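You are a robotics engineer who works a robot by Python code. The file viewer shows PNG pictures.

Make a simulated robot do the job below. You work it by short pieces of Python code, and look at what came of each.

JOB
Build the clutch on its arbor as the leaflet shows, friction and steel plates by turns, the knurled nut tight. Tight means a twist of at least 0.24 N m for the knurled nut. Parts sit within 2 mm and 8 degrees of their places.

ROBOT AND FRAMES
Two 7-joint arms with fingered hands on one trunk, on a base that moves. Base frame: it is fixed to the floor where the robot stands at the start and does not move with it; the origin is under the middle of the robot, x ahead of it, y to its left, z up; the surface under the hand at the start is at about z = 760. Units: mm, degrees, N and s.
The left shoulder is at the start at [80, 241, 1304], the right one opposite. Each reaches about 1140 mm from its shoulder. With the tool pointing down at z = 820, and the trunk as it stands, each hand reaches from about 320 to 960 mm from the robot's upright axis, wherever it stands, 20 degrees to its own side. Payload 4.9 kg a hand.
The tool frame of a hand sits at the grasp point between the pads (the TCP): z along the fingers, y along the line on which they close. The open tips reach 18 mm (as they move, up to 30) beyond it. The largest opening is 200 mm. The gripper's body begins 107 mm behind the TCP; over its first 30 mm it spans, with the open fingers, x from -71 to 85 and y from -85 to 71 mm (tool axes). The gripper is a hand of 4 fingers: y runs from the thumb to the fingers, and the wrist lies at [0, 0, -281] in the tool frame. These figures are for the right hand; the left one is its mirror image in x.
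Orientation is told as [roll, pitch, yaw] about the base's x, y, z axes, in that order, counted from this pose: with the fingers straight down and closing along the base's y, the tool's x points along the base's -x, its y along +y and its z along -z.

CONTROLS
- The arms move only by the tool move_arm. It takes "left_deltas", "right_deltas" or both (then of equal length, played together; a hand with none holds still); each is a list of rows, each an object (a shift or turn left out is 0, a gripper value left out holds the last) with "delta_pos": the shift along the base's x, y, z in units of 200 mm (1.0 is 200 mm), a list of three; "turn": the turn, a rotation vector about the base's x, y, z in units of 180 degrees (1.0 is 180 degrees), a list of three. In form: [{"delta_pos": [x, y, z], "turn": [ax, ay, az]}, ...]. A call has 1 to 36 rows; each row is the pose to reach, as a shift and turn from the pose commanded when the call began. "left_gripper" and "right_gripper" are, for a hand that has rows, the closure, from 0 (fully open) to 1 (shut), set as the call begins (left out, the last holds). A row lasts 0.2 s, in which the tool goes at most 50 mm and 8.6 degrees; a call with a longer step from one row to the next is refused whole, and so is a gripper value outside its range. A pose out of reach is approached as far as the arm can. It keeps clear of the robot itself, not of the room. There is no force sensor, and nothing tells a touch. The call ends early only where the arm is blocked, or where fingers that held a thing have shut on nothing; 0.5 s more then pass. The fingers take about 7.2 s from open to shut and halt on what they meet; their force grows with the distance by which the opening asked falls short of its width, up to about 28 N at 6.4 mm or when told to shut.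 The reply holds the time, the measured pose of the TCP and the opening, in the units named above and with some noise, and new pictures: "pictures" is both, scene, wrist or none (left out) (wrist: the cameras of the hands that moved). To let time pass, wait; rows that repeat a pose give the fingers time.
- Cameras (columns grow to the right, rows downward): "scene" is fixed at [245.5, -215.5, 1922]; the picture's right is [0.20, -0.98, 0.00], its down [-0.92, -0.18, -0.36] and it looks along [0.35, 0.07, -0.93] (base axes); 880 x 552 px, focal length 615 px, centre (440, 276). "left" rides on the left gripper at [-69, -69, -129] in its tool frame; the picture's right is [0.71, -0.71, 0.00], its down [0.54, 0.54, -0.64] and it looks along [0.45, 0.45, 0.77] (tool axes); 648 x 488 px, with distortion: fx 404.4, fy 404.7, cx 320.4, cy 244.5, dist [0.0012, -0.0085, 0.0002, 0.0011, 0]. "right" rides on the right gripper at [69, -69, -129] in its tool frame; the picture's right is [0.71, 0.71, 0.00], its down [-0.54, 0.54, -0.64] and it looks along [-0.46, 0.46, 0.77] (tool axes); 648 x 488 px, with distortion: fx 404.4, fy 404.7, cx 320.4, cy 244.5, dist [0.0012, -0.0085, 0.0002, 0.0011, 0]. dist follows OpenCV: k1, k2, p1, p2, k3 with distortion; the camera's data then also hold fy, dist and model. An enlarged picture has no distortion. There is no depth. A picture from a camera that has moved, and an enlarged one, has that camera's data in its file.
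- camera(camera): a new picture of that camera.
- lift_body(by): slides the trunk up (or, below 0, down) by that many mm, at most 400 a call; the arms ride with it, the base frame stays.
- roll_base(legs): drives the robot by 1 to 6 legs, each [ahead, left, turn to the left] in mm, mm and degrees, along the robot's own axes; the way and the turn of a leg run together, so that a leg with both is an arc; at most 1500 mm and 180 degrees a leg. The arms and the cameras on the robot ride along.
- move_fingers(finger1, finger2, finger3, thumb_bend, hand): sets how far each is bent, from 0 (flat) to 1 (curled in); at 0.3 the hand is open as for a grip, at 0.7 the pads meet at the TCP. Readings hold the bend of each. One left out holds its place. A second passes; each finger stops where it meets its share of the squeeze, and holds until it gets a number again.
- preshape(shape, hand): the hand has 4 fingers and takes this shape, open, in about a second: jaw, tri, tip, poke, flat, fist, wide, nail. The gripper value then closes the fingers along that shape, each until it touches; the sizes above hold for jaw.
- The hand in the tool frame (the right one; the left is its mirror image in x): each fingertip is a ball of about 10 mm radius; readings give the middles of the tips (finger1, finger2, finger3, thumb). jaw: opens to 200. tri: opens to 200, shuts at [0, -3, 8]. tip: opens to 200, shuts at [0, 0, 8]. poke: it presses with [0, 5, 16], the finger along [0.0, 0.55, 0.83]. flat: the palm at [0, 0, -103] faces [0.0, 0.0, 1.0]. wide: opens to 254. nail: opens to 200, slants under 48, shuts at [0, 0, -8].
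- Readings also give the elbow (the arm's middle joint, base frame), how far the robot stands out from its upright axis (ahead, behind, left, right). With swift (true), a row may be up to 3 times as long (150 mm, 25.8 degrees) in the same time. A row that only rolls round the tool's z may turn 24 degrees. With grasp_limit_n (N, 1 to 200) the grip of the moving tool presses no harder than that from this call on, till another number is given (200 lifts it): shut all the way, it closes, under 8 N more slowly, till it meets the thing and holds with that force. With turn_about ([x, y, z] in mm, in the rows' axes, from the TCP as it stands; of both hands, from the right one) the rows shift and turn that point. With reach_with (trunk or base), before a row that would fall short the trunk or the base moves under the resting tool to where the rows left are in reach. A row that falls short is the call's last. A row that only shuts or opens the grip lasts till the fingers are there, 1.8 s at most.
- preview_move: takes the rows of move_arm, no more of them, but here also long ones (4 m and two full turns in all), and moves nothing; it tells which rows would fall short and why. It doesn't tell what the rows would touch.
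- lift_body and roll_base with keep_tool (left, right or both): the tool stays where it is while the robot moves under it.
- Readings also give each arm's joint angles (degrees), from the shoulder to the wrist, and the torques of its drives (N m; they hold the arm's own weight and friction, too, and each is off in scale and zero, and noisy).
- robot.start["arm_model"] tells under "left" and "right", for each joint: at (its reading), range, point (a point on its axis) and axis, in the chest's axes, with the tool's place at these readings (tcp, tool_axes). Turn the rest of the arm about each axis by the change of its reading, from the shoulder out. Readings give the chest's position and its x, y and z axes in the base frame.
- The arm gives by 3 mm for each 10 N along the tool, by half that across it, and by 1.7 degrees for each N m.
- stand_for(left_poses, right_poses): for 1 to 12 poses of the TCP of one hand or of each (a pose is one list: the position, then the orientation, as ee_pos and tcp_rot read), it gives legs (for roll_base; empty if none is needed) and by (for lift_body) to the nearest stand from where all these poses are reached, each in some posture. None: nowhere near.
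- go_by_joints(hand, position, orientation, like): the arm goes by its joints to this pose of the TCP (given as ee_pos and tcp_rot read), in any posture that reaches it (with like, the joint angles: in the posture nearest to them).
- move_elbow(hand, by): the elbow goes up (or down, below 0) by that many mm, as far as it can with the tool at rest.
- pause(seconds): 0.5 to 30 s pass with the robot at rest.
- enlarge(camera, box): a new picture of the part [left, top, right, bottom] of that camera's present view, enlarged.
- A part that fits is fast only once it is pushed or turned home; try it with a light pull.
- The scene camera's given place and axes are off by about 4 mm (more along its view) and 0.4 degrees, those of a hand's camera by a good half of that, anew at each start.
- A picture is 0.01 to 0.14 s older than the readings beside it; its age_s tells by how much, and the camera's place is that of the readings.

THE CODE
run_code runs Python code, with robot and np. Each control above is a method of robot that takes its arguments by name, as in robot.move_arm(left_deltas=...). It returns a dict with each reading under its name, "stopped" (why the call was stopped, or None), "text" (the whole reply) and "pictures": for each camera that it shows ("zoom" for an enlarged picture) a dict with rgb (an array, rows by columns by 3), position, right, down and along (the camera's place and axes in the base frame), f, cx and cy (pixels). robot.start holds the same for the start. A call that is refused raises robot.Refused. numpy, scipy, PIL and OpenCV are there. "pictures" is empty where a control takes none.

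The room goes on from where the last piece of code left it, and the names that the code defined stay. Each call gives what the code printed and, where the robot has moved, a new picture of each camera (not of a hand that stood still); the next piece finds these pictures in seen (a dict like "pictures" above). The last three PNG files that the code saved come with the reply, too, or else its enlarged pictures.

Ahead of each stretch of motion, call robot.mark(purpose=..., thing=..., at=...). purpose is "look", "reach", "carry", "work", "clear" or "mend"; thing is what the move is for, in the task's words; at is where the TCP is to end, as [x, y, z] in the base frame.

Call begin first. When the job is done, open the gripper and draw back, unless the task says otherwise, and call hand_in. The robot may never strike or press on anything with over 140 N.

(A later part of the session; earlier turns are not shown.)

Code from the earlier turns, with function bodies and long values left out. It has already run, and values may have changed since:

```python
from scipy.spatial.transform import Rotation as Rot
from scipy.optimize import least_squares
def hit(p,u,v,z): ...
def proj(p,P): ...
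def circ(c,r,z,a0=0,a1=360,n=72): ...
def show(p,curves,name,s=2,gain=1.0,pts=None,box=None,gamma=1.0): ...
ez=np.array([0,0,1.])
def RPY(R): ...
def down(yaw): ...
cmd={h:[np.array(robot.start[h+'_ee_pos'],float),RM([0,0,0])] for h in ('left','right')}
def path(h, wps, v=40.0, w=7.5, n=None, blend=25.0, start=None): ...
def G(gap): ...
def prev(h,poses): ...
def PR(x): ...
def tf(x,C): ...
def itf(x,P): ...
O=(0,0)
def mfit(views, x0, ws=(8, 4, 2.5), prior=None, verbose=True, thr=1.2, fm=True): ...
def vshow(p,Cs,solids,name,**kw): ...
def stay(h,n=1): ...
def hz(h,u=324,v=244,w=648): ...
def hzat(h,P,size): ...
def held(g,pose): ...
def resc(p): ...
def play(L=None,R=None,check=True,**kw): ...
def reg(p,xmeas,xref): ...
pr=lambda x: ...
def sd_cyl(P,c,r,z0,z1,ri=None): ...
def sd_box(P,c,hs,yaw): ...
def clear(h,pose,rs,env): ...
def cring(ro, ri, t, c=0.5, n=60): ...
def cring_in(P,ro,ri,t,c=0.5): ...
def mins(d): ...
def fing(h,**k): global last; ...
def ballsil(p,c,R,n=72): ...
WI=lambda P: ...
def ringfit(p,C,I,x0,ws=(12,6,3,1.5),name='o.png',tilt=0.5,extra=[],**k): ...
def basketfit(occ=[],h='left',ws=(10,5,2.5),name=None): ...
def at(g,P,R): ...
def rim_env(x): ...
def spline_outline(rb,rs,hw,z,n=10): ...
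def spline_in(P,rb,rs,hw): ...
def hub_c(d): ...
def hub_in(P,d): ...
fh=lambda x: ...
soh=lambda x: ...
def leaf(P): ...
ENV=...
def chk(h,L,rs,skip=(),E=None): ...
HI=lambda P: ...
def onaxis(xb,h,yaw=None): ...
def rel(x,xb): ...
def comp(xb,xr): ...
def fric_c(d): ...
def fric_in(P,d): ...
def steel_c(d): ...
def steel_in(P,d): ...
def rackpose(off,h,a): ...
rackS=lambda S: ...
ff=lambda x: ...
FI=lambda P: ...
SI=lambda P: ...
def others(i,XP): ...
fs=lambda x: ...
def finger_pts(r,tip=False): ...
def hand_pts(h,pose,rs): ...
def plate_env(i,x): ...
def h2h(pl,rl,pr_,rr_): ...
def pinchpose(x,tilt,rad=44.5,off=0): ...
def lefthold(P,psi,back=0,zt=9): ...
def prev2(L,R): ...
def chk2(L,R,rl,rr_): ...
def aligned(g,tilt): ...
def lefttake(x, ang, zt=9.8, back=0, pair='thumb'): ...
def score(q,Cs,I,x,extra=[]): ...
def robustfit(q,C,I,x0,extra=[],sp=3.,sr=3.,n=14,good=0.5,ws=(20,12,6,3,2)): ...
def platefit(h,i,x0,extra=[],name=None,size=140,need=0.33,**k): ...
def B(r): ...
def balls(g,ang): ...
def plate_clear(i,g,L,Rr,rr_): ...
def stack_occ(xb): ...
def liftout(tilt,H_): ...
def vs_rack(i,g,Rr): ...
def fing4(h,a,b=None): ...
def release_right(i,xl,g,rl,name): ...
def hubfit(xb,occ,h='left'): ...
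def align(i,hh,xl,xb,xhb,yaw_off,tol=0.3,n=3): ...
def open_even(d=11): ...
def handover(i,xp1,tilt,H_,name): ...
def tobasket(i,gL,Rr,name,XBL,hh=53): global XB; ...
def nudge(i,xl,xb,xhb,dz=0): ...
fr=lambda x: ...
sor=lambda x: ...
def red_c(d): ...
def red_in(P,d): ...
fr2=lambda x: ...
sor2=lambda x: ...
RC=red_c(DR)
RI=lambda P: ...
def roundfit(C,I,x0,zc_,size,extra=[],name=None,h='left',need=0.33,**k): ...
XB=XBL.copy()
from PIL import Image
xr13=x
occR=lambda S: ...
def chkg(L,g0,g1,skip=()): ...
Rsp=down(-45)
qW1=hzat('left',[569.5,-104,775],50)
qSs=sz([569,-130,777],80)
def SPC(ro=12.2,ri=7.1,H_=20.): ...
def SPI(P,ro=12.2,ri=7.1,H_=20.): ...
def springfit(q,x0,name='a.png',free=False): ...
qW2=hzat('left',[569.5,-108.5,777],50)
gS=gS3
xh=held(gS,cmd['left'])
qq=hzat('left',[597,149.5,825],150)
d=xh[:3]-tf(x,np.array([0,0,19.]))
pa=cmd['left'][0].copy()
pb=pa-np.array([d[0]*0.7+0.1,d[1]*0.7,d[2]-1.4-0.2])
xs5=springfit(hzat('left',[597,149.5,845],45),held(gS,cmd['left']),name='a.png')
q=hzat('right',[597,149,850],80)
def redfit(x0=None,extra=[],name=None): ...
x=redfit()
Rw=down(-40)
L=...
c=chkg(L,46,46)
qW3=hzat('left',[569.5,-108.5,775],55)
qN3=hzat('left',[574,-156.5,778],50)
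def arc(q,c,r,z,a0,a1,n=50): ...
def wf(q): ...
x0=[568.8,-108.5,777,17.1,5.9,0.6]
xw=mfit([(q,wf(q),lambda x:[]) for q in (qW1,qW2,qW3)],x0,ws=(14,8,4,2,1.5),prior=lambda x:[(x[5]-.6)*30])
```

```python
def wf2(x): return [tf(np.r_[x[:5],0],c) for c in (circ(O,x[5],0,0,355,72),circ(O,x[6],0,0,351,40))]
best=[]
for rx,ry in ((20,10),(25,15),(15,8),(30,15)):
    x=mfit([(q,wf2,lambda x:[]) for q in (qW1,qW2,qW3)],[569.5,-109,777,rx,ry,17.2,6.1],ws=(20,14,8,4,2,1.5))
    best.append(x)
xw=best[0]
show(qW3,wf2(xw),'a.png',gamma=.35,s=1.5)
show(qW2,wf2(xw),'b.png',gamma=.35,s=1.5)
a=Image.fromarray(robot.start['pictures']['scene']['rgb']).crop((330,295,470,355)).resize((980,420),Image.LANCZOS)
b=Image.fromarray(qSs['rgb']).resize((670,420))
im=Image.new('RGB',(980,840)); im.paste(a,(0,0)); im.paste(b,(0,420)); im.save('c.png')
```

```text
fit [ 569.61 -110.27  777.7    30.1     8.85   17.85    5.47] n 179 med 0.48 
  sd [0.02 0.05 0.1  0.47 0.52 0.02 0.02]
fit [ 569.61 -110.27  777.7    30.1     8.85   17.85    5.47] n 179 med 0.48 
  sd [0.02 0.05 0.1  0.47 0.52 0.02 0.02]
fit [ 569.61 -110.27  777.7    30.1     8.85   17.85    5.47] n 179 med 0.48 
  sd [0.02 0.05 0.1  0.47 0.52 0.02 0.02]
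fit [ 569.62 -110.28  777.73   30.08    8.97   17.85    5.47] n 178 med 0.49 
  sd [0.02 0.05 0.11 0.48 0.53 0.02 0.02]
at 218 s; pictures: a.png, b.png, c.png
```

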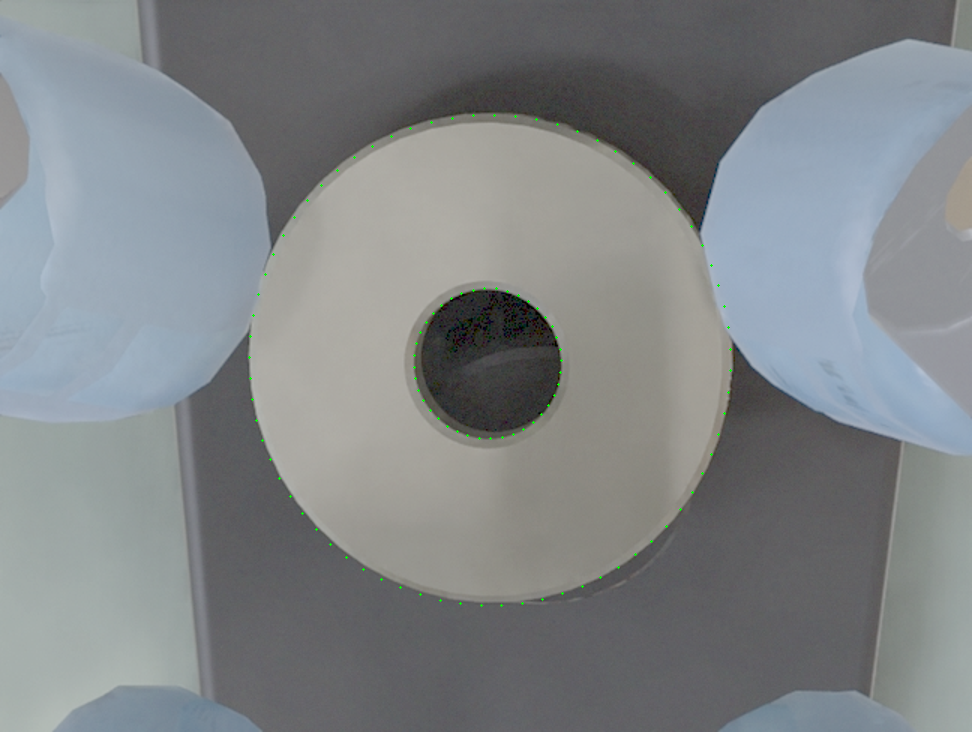

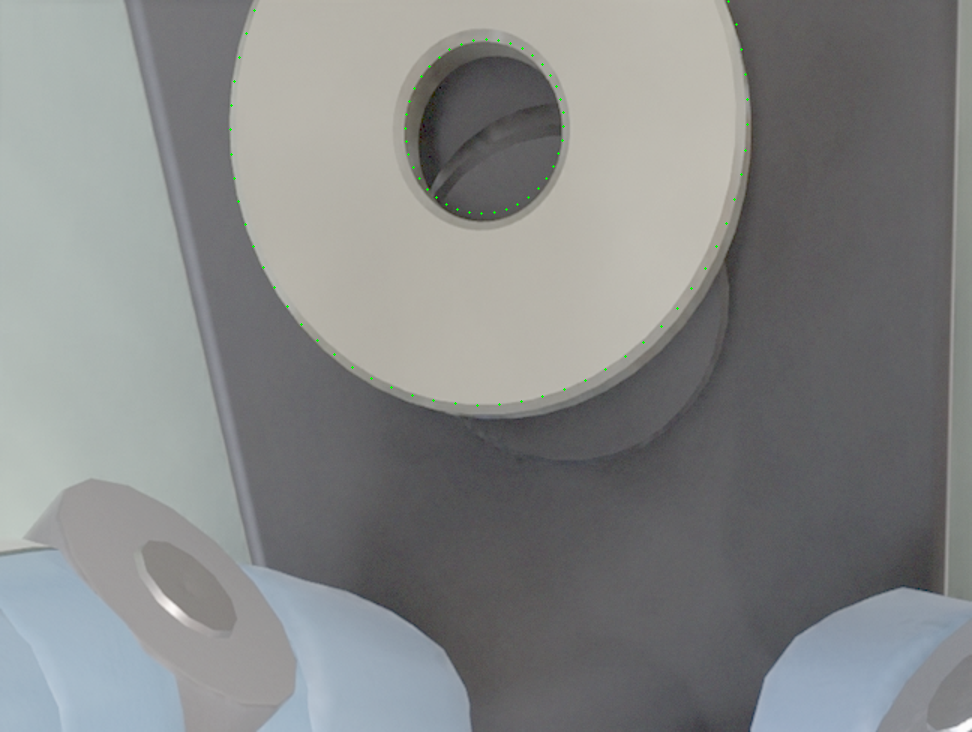

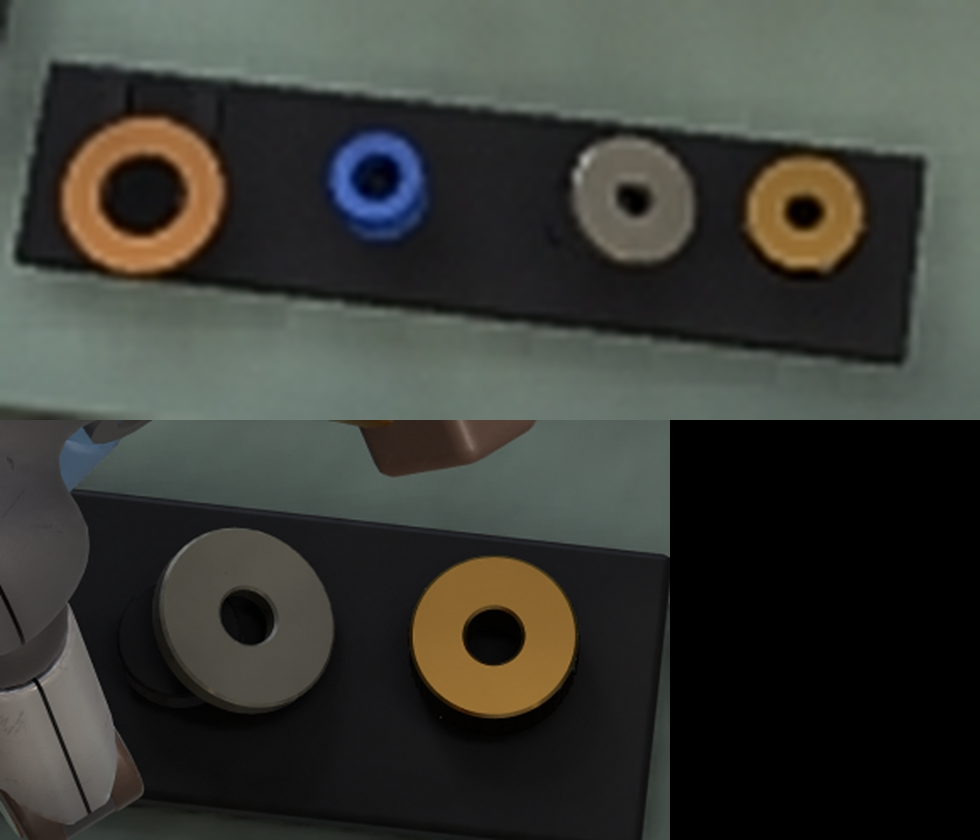

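```python
import cv2
def face_contours(q,seedpt,lo=3,name=None):
    g=cv2.GaussianBlur(q['rgb'].astype(np.float32).mean(2),(0,0),1.0)
    gx=cv2.Sobel(g,cv2.CV_32F,1,0)/8; gy=cv2.Sobel(g,cv2.CV_32F,0,1)/8; m=np.hypot(gx,gy)
    from scipy import ndimage as ni
    lab,n=ni.label(m<lo); k=lab[seedpt[1],seedpt[0]]; M=lab==k
    return M,m
ims=[]
for q,s in ((qW1,(300,170)),(qW2,(300,200)),(qW3,(250,300))):
    M,m=face_contours(q,s,1.3); im=(255*(q['rgb']/255.)**.5).astype(np.uint8); im[M,1]=255; ims.append(im)
Image.fromarray(np.hstack(ims)).save('a.png')
qWr=hzat('right',[569.5,-108.5,775],60); show(qWr,[],'b.png',gamma=.4,s=1.5)
```

```text
at 218 s; pictures: a.png, b.png
```

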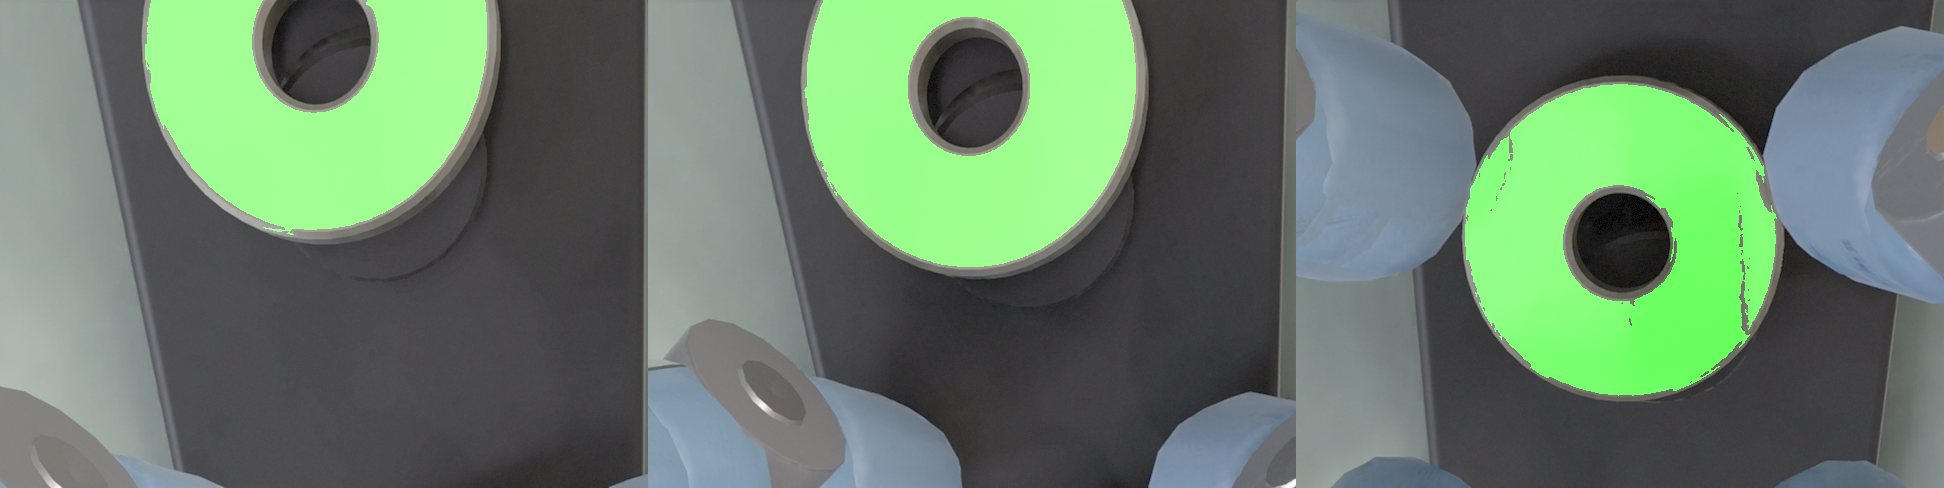

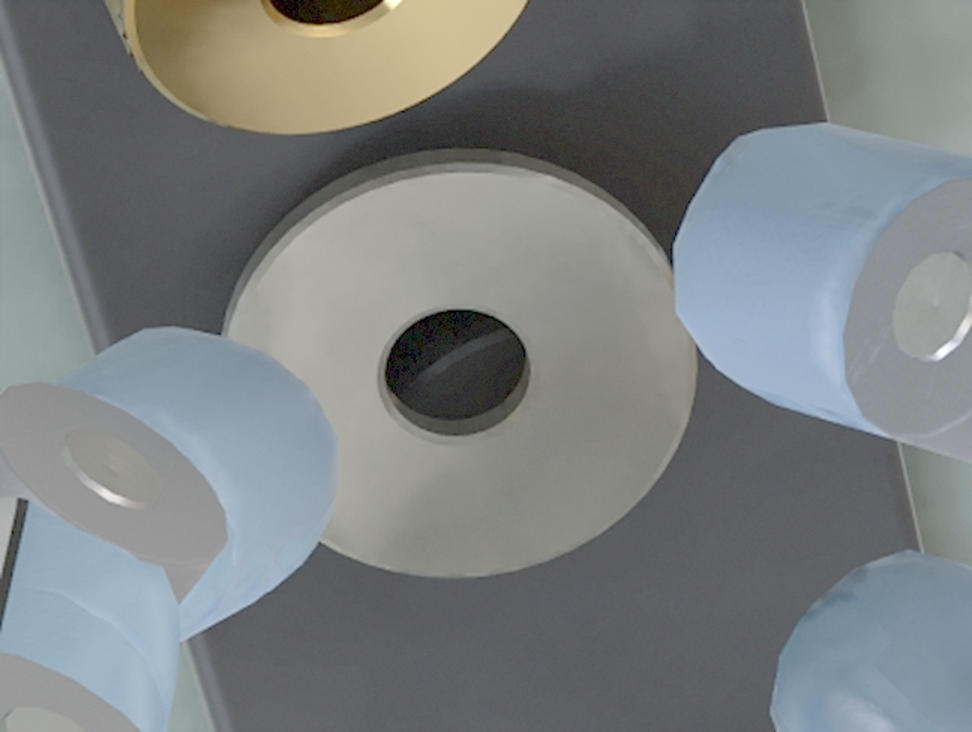

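```python
from scipy import ndimage as ni
def rays(q,uv):
    d=q['along']+((uv[:,0]-q['cx'])/q['f'])[:,None]*q['right']+((uv[:,1]-q['cy'])/q['f'])[:,None]*q['down']; return d
def onplane(q,uv,x):
    d=rays(q,uv); n=PR(x)[:,2]; t=((x[:3]-q['position'])@n)/(d@n); return itf(x,q['position']+d*t[:,None])
qWs=resc(qSs); u,v=proj(qWs,[569.6+11,-110.3,776])[0]
obs=[]
for q,s in ((qW1,(300,170)),(qW2,(300,200)),(qW3,(250,300)),(qWr,(380,250)),(qWs,(int(u),int(v)))):
    for k in ('position','along','right','down'): q[k]=np.array(q[k],float)
    M,m=face_contours(q,s,1.3 if q is not qWs else 2.0); M=ni.binary_dilation(ni.binary_closing(M,iterations=2),iterations=2)
    e=M&~ni.binary_erosion(M); vv,uu=np.nonzero(e); ok=(vv>6); obs.append((q,np.c_[uu,vv][ok].astype(float)))
def res(x):
    out=[]
    for i,(q,uv) in enumerate(obs):
        off=np.zeros(3)
        if i==3: off=np.r_[x[7:10]]
        if i==4: off=np.r_[x[10:12],0]
        P=onplane(q,uv,np.r_[x[:3]+off,x[3:5],0]); rr=np.hypot(P[:,0],P[:,1]); out.append(np.where(rr>12,rr-x[5],rr-x[6]))
    return np.concatenate(out)
s=least_squares(res,[569.6,-110,778,25,10,17.3,6,0,0,0,0,0],loss='cauchy',f_scale=0.5); s=least_squares(res,s.x,loss='cauchy',f_scale=0.06)
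print(s.x,np.median(abs(s.fun)))
xw=np.r_[s.x[:5],0]; nW=PR(xw)[:,2]; print('normal',nW,'tilt',np.degrees(np.arccos(nW[2])),'downhill az',np.degrees(np.arctan2(nW[1],nW[0])))
ro_,ri_=s.x[5]+.6,s.x[6]-.6
def WC(t): return [c-[0,0,t] for c in cring(ro_,ri_,t,.6,72)]
show(qW2,[tf(xw,c) for c in WC(4)]+[circ([563,-97.5],12,774.0),circ([563,-97.5],12,765)],'a.png',gamma=.35,s=1.5)
show(qW3,[tf(xw,c) for c in WC(4)]+[circ([563,-97.5],12,774.0)],'b.png',gamma=.35,s=1.5)
show(qWs,[tf(xw,c)+np.r_[s.x[10:12],0] for c in WC(4)]+[circ([563,-97.5],12,774.0)+np.r_[s.x[10:12],0]],'c.png',gamma=.35,s=1.5)
SW=s.x.copy()
```

```text
[ 569.94 -110.19  777.94   23.84    8.47   17.28    6.26    2.34   -0.49   -0.36   -0.62    1.29] 0.12047882815860333
normal [ 0.14 -0.4   0.9 ] tilt 25.301479373642675 downhill az -70.43788268051094
at 218 s; pictures: a.png, b.png, c.png
```

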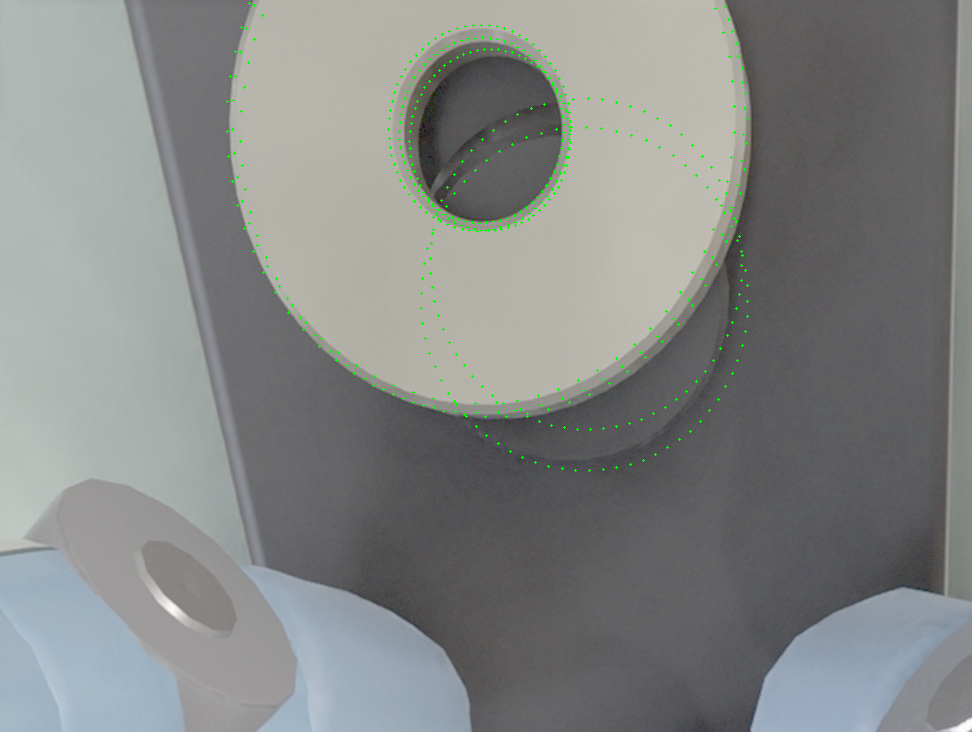

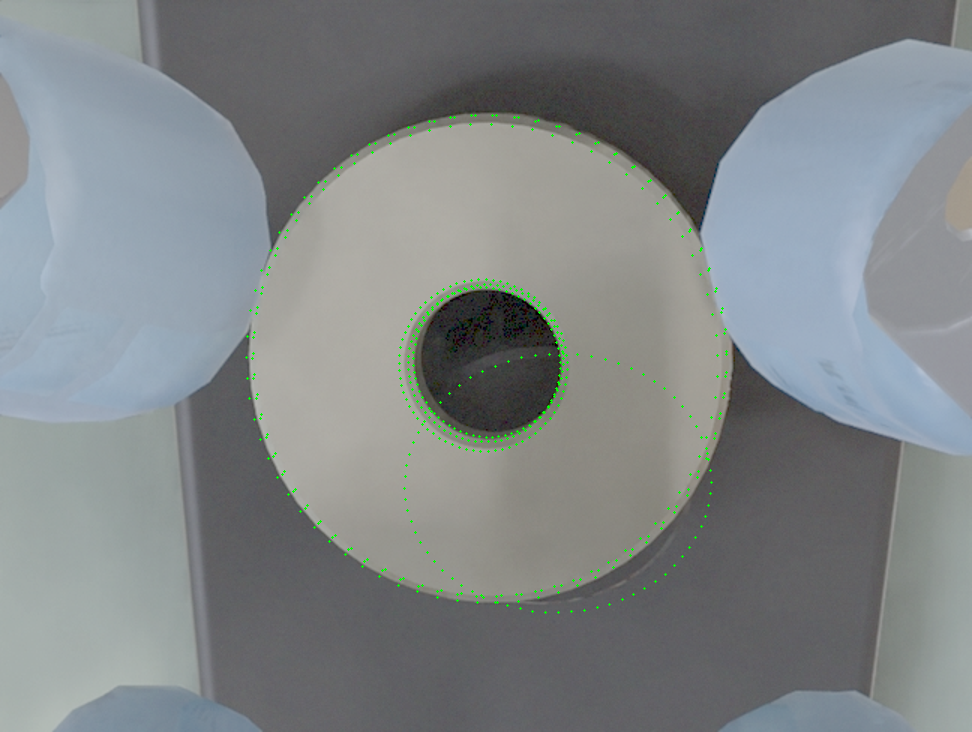

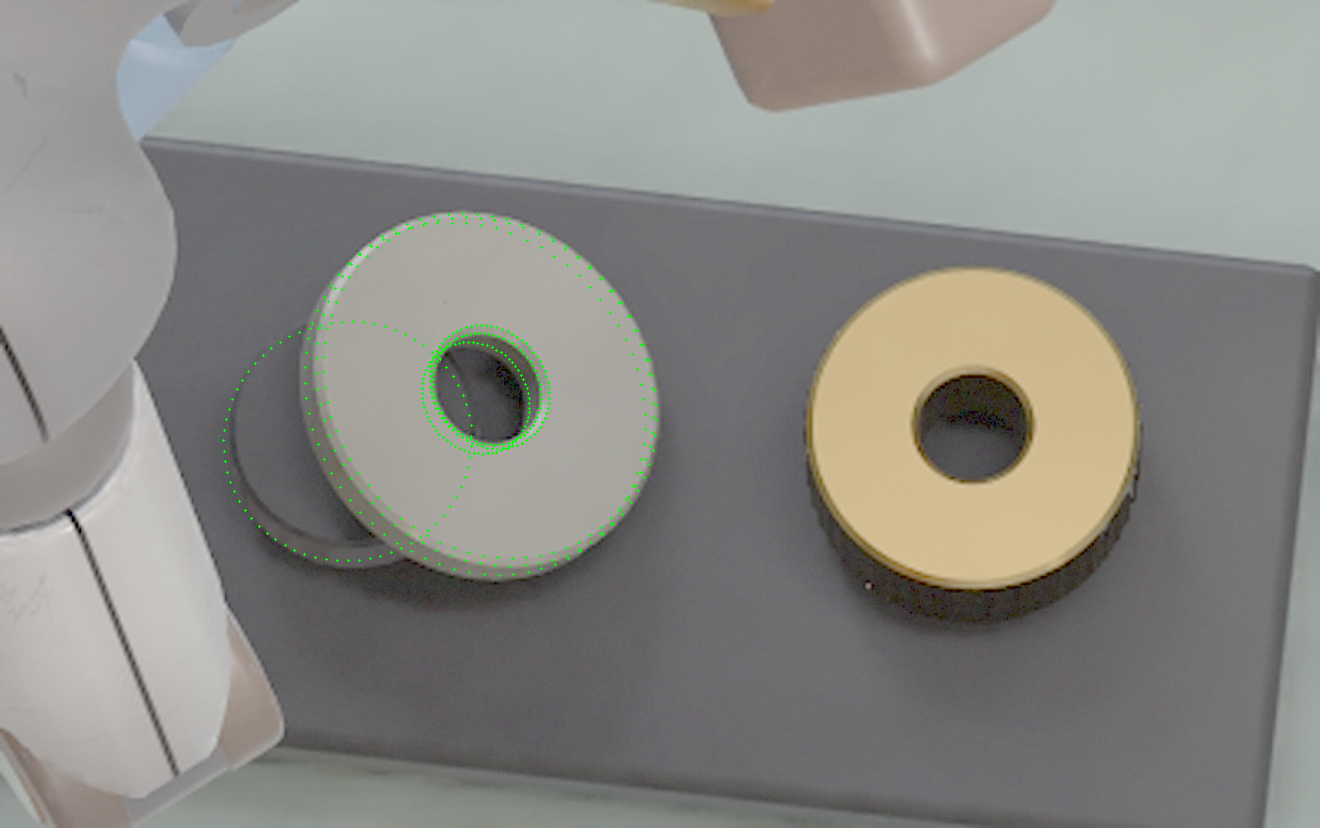

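```python
def res(x):
    out=[]
    for i,(q,uv) in enumerate(obs):
        P=onplane(q,uv,np.r_[x[3*i:3*i+3],x[15:17],0]); rr=np.hypot(P[:,0],P[:,1]); out.append(np.where(rr>12,rr-17.4,rr-x[17]))
    return np.concatenate(out)
x0=np.r_[np.tile(SW[:3],3),SW[:3]+SW[7:10],SW[:3]+np.r_[SW[10:12],0],23,10,6.2]
s=least_squares(res,x0,loss='cauchy',f_scale=0.3); s=least_squares(res,s.x,loss='cauchy',f_scale=0.06)
print(s.x[:15].reshape(5,3),s.x[15:],np.median(abs(s.fun))); SW2=s.x.copy()
XWv=[np.r_[s.x[3*i:3*i+3],s.x[15:17],0] for i in range(5)]
xw=XWv[2]; nW=PR(xw)[:,2]; print('normal',nW,'tilt',np.degrees(np.arccos(nW[2])),'downhill az',np.degrees(np.arctan2(nW[1],nW[0])))
ro_,ri_=18.,s.x[17]-.6
pc=[563.7,-98]
show(qW2,[tf(XWv[1],c) for c in WC(5)]+[circ(pc,11.7,775.0),circ(pc,11.7,766)],'a.png',gamma=.35,s=1.5)
show(qWr,[tf(XWv[3],c) for c in WC(5)],'b.png',gamma=.35,s=1.5)
show(qWs,[tf(XWv[4],c) for c in WC(5)],'c.png',gamma=.35,s=1.5)
```

```text
[[ 570.19 -109.85  776.18]
 [ 569.95 -109.7   776.04]
 [ 569.64 -109.36  776.43]
 [ 571.77 -108.3   775.11]
 [ 571.73 -108.05  769.38]] [23.59  8.5   6.3 ] 0.05858460049025993
normal [ 0.14 -0.4   0.91] tilt 25.072461486877152 downhill az -70.19501101775244
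at 218 s; pictures: a.png, b.png, c.png
```

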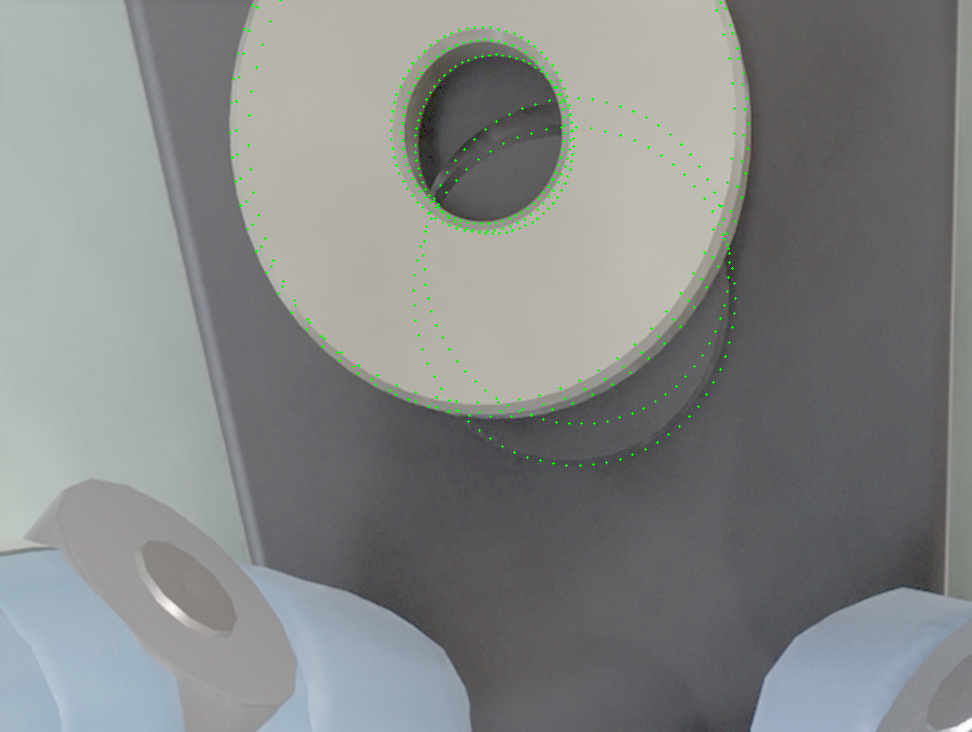

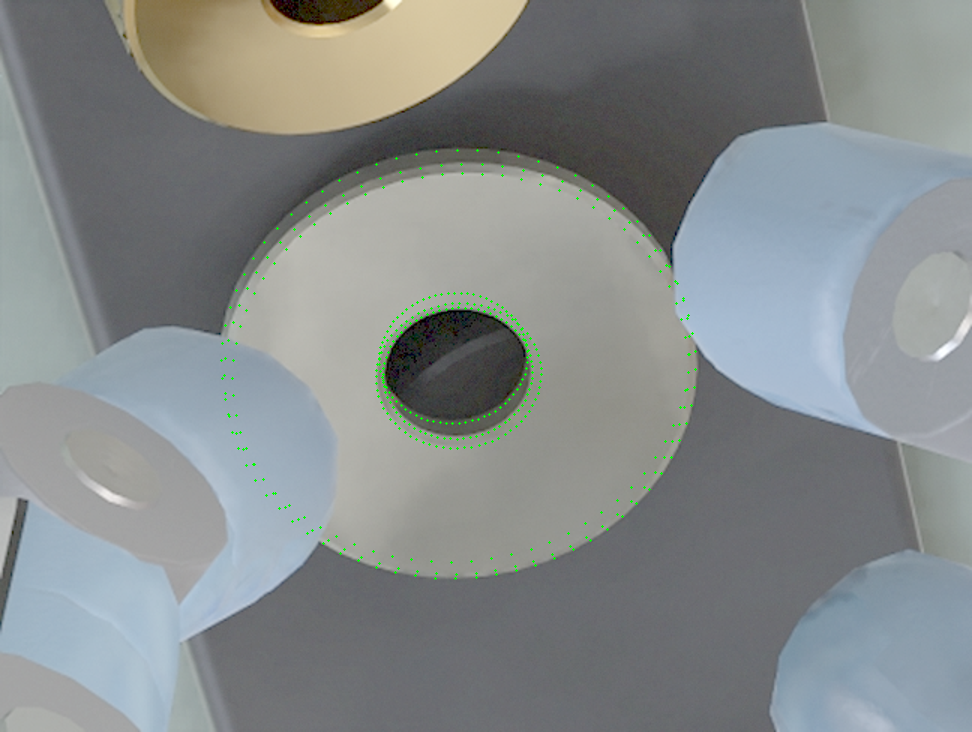

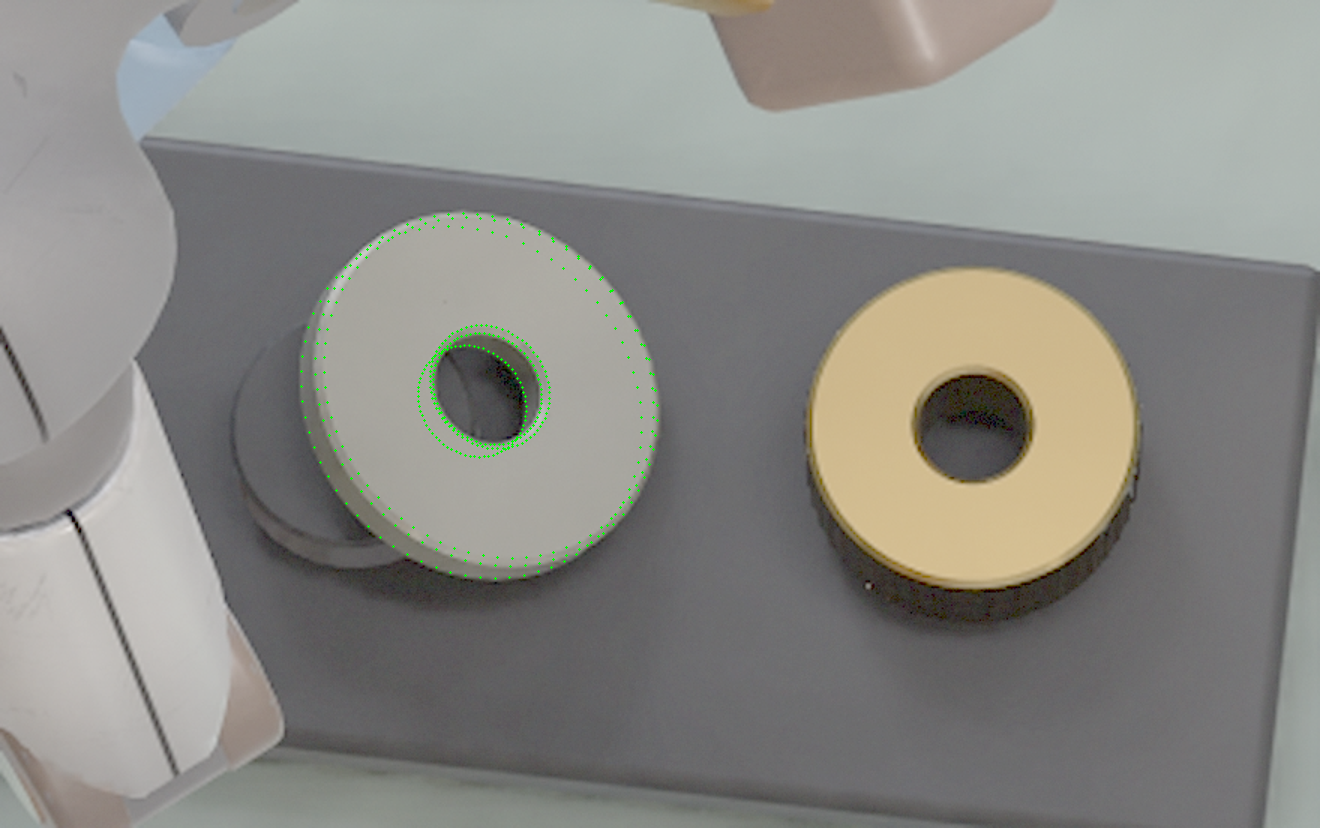

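```python
p=hz('left')
print('ridges',[hit(p,u,v,773) for u,v in ((289,331),(362,331),(290,355),(360,355))],'peg',hit(p,326,276,773))
print('tray corners',[hit(p,u,v,765) for u,v in ((286,362),(364,362),(408,5),(255,5))])
WT=5.0
def sd_tilt(P,x,R_,t):
    S=itf(x,P[:,:3]); return sd_cyl(S,(0,0),R_,-t,0)
xw0=np.r_[569.6,-109.6,776.9,xw[3:]]
ENV['washer']=lambda P:sd_tilt(P,xw0,18,WT)
ENV['ped']=lambda P:sd_cyl(P,(563.7,-98),12,765,774)
ENV['ridges']=lambda P:sd_box(P,np.array([555,22,769.]),[27,14,4.5],4.8)
ENV['tray']=lambda P:sd_box(P,np.array([562,-63,761.]),[30,125,4.0],4.8)
# tip-shape hand model for the left hand
def hand_tip(pose,rs):
    out=[]
    for d,r_ in zip(([-1,0],[0,1],[1,0],[0,-1]),rs):
        F=finger_pts(r_,r_<100); d=np.array([*d,0.]); l=np.cross([0,0,1],d)
        out.append(np.c_[(F[:,:1]*d+F[:,2:3]*l+F[:,1:2]*ez)@pose[1].T+pose[0],F[:,3]])
    return out+[hand_pts('left',pose,[30]*4)[-1]]
def chkt(L,g0,g1,side=146,skip=()):
    m={}
    for i,qq in enumerate(L):
        g=g0+np.sign(g1-g0)*min(abs(g1-g0),28*0.2*max(0,i-0.5)); F=np.vstack(hand_tip(qq,[side,10+g/2,side,10+g/2]))
        for k,f in ENV.items():
            if k not in skip: m[k]=min(m.get(k,999),round(float((f(F)-F[:,3]).min()),1))
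    print('clear',{k:v for k,v in m.items() if v<60}); return min(m.values())
az=-70.2; dh=np.array([np.cos(np.radians(az)),np.sin(np.radians(az)),0]); ax_=np.cross(ez,dh)
Rwp=Rot.from_rotvec(ax_*np.radians(3)).as_matrix()@down(az); print(RPY(Rwp), Rwp[:,2])
cW=tf(xw0,np.array([0,0,-WT/2])); print(cW)
ball=cW-dh*1.3; ball[2]=776.1
pgW=ball-Rwp@np.array([-0.9,-0.3,9.0]); print(pgW)
chkt([(pgW,Rwp)],46,46); chkt([(pgW,Rwp)],34,34,side=118)
L=path('left',[(cmd['left'][0]+[0,0,3],down(-44)),(pgW+[0,0,26],Rwp),(pgW+[0,0,14],None)],n=28,v=2,w=3,blend=2)
L=path('left',[(cmd['left'][0]+[0,0,2],down(-46))],n=9)
L+=path('left',[(pgW+[0,0,24],Rwp),(pgW+[0,0,13],None)],n=19,v=3,w=2,blend=3,start=L[-1])
chkt([cmd['left']]*30,46,200); chkt(L,200,46); print(prev('left',L))
```

```text
ridges [array([580.12,  12.66, 773.  ]), array([531.4 ,   8.39, 773.  ]), array([578.44,  39.99, 773.  ]), array([528.65,  35.64, 773.  ])] peg [560.31 -40.87 773.  ]
tray corners [array([581.19,  61.06, 765.  ]), array([521.93,  55.87, 765.  ]), array([ 542.01, -180.08,  765.  ]), array([ 600.24, -174.99,  765.  ])]
[  0.    3.  -70.2] [-0.02  0.05 -1.  ]
[ 569.24 -108.6   774.64]
[ 568.94 -106.88  785.13]
clear {'table': 7.0, 'base': 48.5, 'rack': 36.6, 'tray': 0.6, 'box': 48.0, 'washer': 4.3, 'nut': 26.4, 'ped': 10.2, 'ridges': 21.6}
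clear {'table': 0.4, 'rack': 37.7, 'tray': 0.6, 'washer': -1.7, 'nut': 24.3, 'ped': 4.5, 'ridges': -2.1}
clear {'table': 33.4, 'rack': 16.0, 'tray': 27.5, 'washer': 16.2, 'nut': 16.7, 'ped': 23.8}
clear {'table': 20.0, 'base': 56.1, 'rack': 15.6, 'tray': 13.7, 'box': 48.0, 'washer': 10.3, 'nut': 28.0, 'ped': 17.2, 'ridges': 34.4}
every row is in reach
left fingertips at the last pose, as now bent (base frame): [[578.0, -135.0, 790.0], [597.0, -93.0, 792.0], [556.0, -74.0, 793.0], [536.0, -115.0, 792.0]]
None
at 218 s; pictures: scene, 516_zoom.png
```

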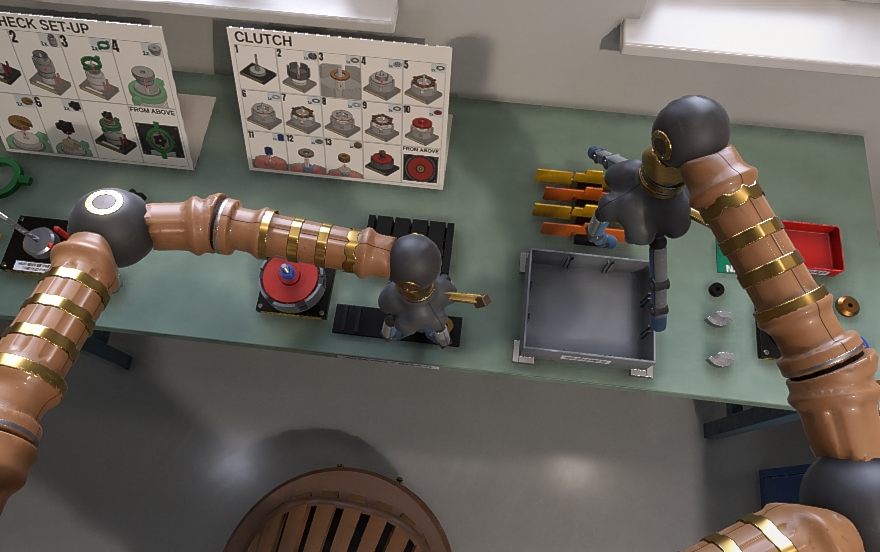

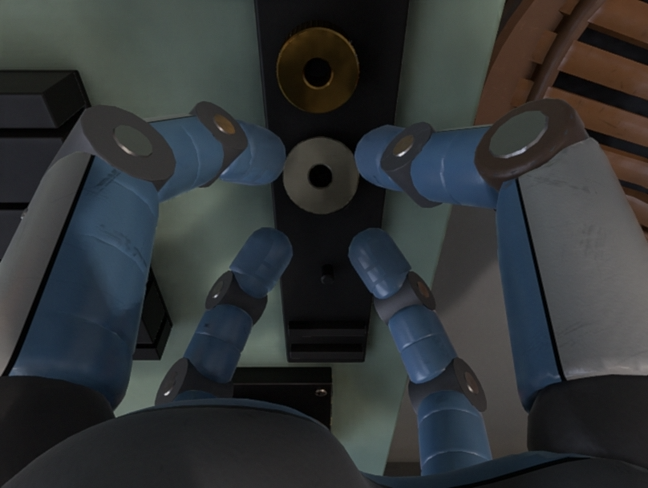

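```python
robot.mark(purpose='reach',thing='washer',at=[float(v) for v in pgW])
r=robot.preshape(shape='tip',hand='left'); last=r
r=play(L=L,lg=G(46))
ro_,ri_=18.,5.6
WCv=WC(WT); WI=lambda P:cring_in(P+np.array([0,0,WT]),18.,5.6,WT,.6)
def washfit(x0,name='a.png',size=60,extra=[],tilt=0.5,ws=(12,6,3,1.5),h='left'):
    q=hzat(h,x0[:3],size); best=(-1,None); rng=np.random.default_rng(0)
    for j in range(8):
        xi=np.array(x0,float)+(0 if j==0 else np.r_[rng.normal(0,.6,2),rng.normal(0,1.5),rng.normal(0,2,2)*(tilt<5),0])
        try: x=ringfit(q,WCv,WI,xi,ws=ws,name=None,extra=extra,verbose=False,tilt=tilt)
        except Exception: continue
        s=score(q,WCv,WI,x,extra)
        if s>best[0]: best=(s,x)
    s,x=best; print('washer',x,'score',round(s,2))
    if name: vshow(q,[tf(x,c) for c in WCv],[lambda S:WI(itf(x,S))]+extra,name,gamma=.45,s=1.5)
    return x,q
xw4,qW4=washfit(xw0,tilt=20)
```

```text
left cmd [ 568.94 -106.88  798.13] [ -0.    3.  -70.2] | read [567.8, -104.5, 801.4] [0.1, 3.0, -70.3] gap 45.1 bend [0.0, 0.61, 0.0, 0.61]
   tips [[-143.9, 0.3, -11.2], [0.5, 31.8, 8.2], [145.9, -0.5, -12.7], [0.0, -32.7, 8.2]] 
   q [11.0, 74.6, -103.2, 94.9, 73.7, -81.5, 107.0] tq [-1.4, 28.68, 13.68, 4.97, -0.08, -0.02, 0.06]
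t 225.3 stopped None
washer [ 568.52 -109.73  776.35   22.85    9.56   -0.  ] score 0.72
at 225 s; pictures: scene, left, a.png
```

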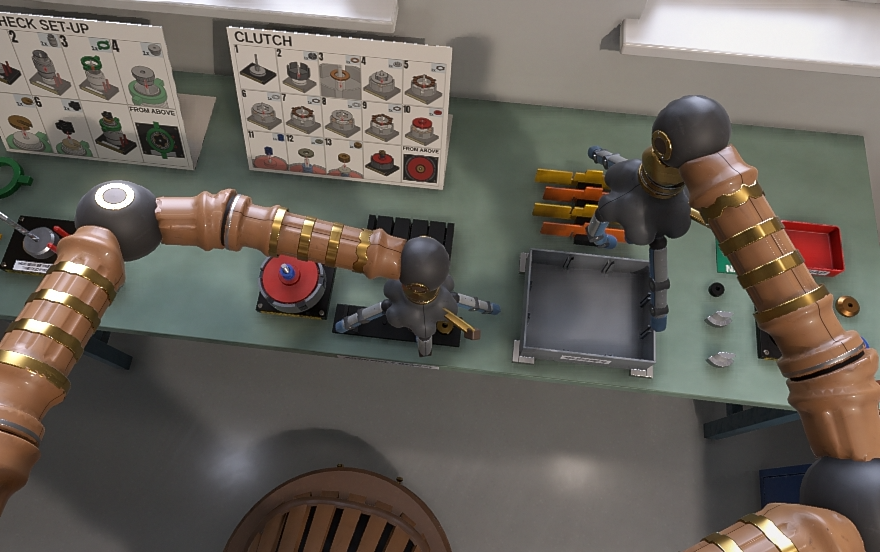

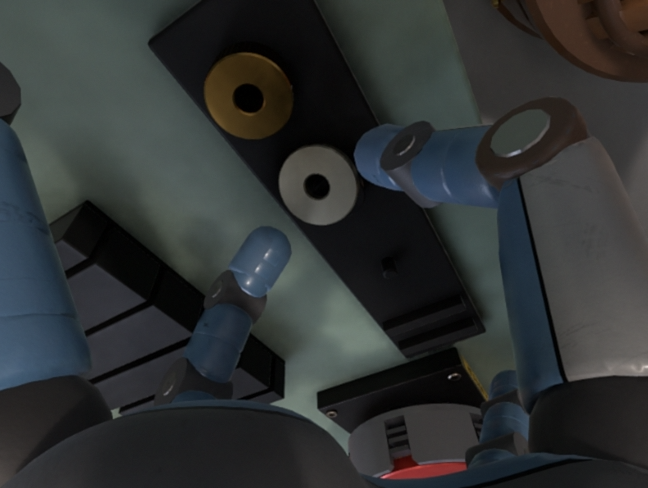

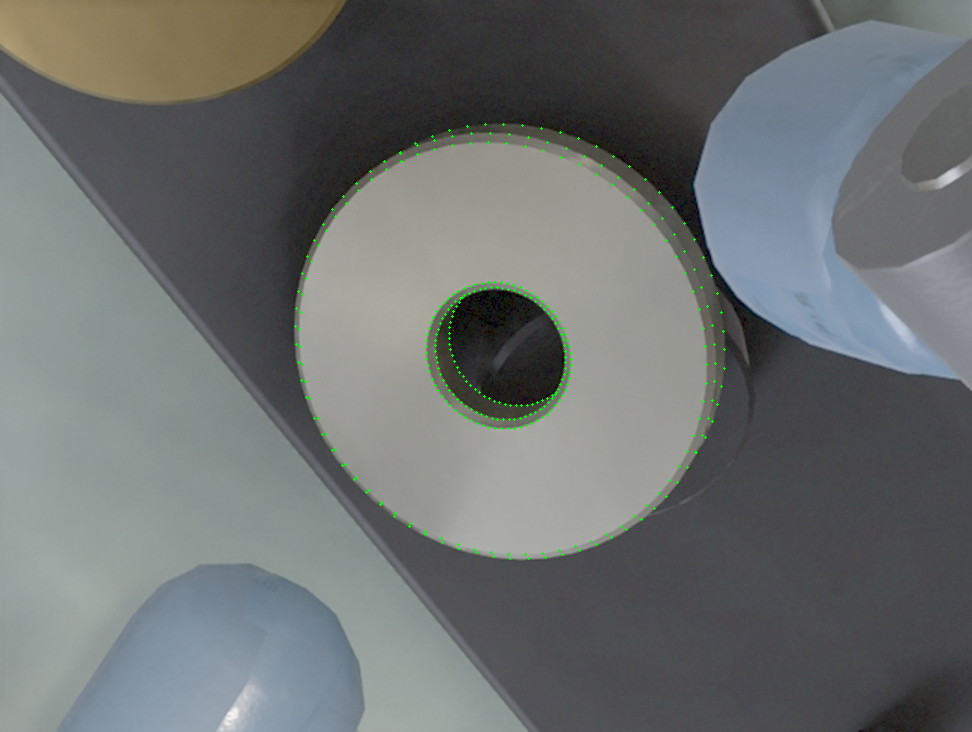

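```python
qN4=hzat('left',[574,-156.5,778],55)
az=-68.; dh=np.array([np.cos(np.radians(az)),np.sin(np.radians(az)),0]); ax_=np.cross(ez,dh)
Rwp=Rot.from_rotvec(ax_*np.radians(3)).as_matrix()@down(az)
cW=tf(xw4,np.array([0,0,-WT/2])); ball=cW-dh*1.2; ball[2]=775.7
pgW=ball-Rwp@np.array([-0.8,-0.3,9.0]); print(cW,pgW)
r=play(L=[(pgW+[0,0,d],Rwp) for d in (9,4.5,1.5,0)])
xw5,qW5=washfit(xw4,tilt=20)
print('centre in tool',cmd['left'][1].T@(tf(xw5,np.array([0,0,-WT/2]))-cmd['left'][0]))
q=hzat('right',[571,-108.5,775],80); show(q,[],'b.png',gamma=.5,s=1.5)
```

```text
[ 568.12 -108.76  774.08] [ 567.82 -107.24  784.73]
left cmd [ 567.82 -107.24  784.73] [ -0.   3. -68.] | read [565.5, -104.3, 786.8] [-0.1, 2.8, -68.0] gap 45.3 bend [0.0, 0.61, 0.0, 0.6]
   tips [[-143.9, 0.3, -11.2], [0.0, 31.7, 8.9], [145.9, -0.5, -12.7], [0.4, -31.7, 7.1]] 
   q [11.2, 73.2, -103.5, 94.3, 72.5, -80.8, 108.8] tq [-1.76, 27.58, 12.53, 4.55, 0.03, 0.09, -0.02]
t 226.4 stopped None
washer [ 569.42 -109.73  776.47   23.19    9.55    0.  ] score 0.72
centre in tool [-2.4   0.54 10.42]
at 226 s; pictures: scene, left, a.png, b.png
```

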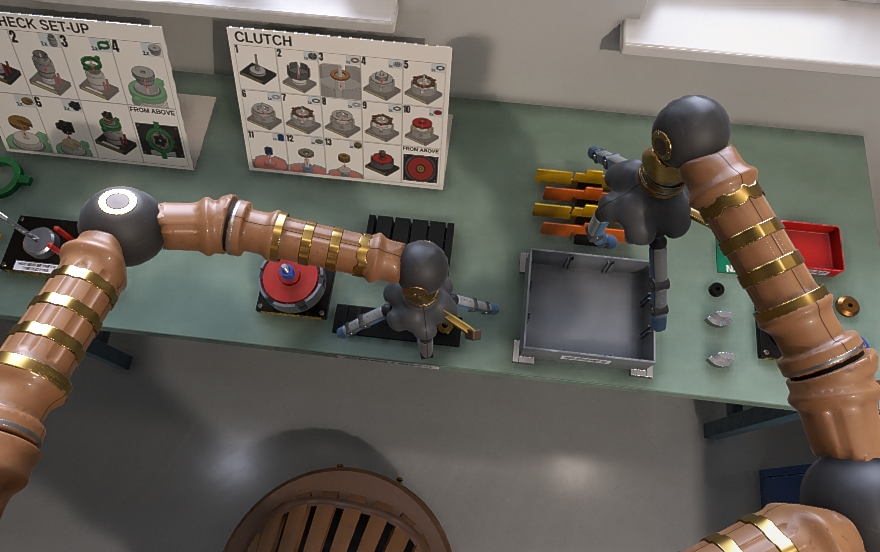

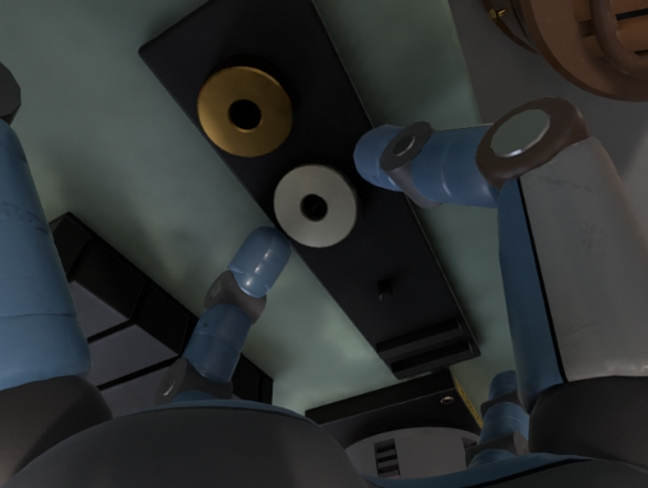

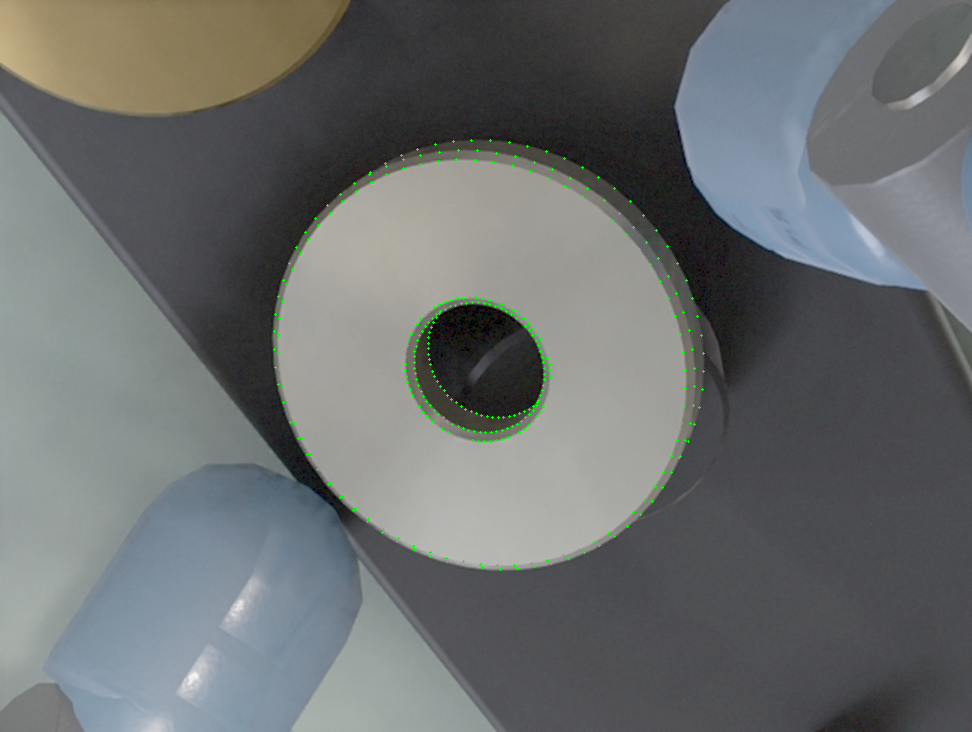

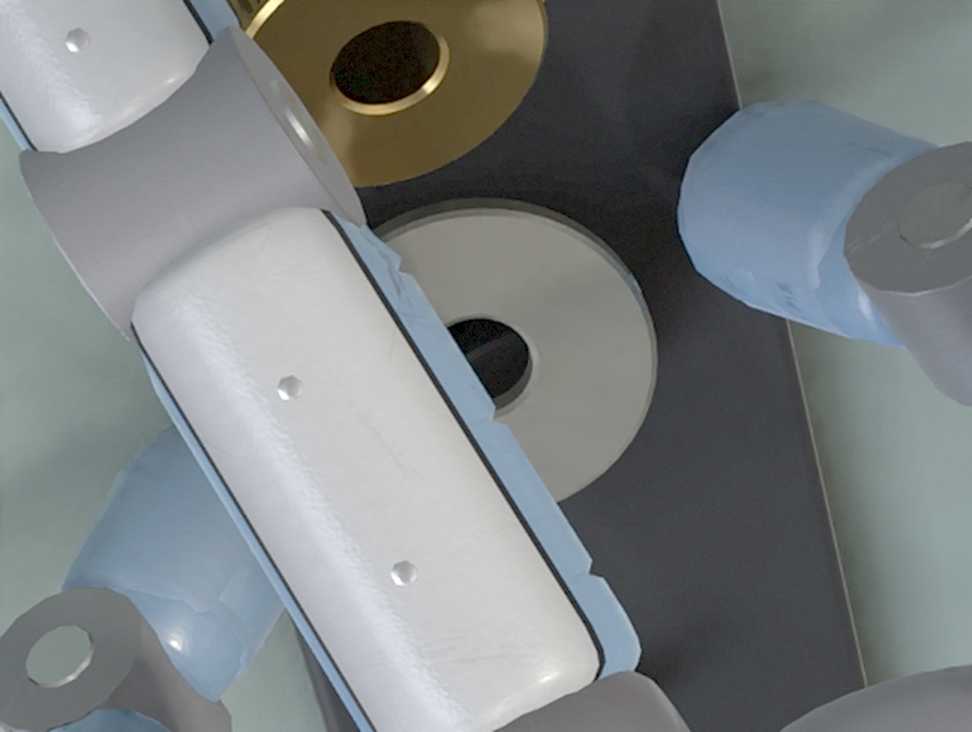

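```python
pgW2=cmd['left'][0]+Rwp@np.array([-0.6,0.6,0.15])
r=play(L=[(pgW2,Rwp)]*4,lg=G(29),grasp_limit_n=10)
xw6,qW6=washfit(xw5,tilt=2)
print('centre in tool',cmd['left'][1].T@(tf(xw6,np.array([0,0,-WT/2]))-cmd['left'][0]))
```

```text
left cmd [ 568.6  -107.56  784.55] [ -0.   3. -68.] | read [567.8, -103.2, 786.8] [0.3, 2.7, -68.0] gap 36.5 bend [0.18, 0.63, 0.21, 0.63]
   tips [[-127.7, -0.5, 0.5], [-0.8, 27.8, 7.1], [123.5, -0.6, 2.5], [0.7, -23.1, 5.2]] 
   q [11.2, 73.3, -103.5, 94.1, 72.2, -80.8, 108.7] tq [-5.32, 25.8, 12.52, 8.15, 1.63, 0.28, 0.08]
t 228.1 stopped None
washer [ 572.57 -106.77  769.46   22.26    7.58    0.  ] score 0.15
centre in tool [-0.67  4.03 17.37]
at 228 s; pictures: scene, left, a.png
```

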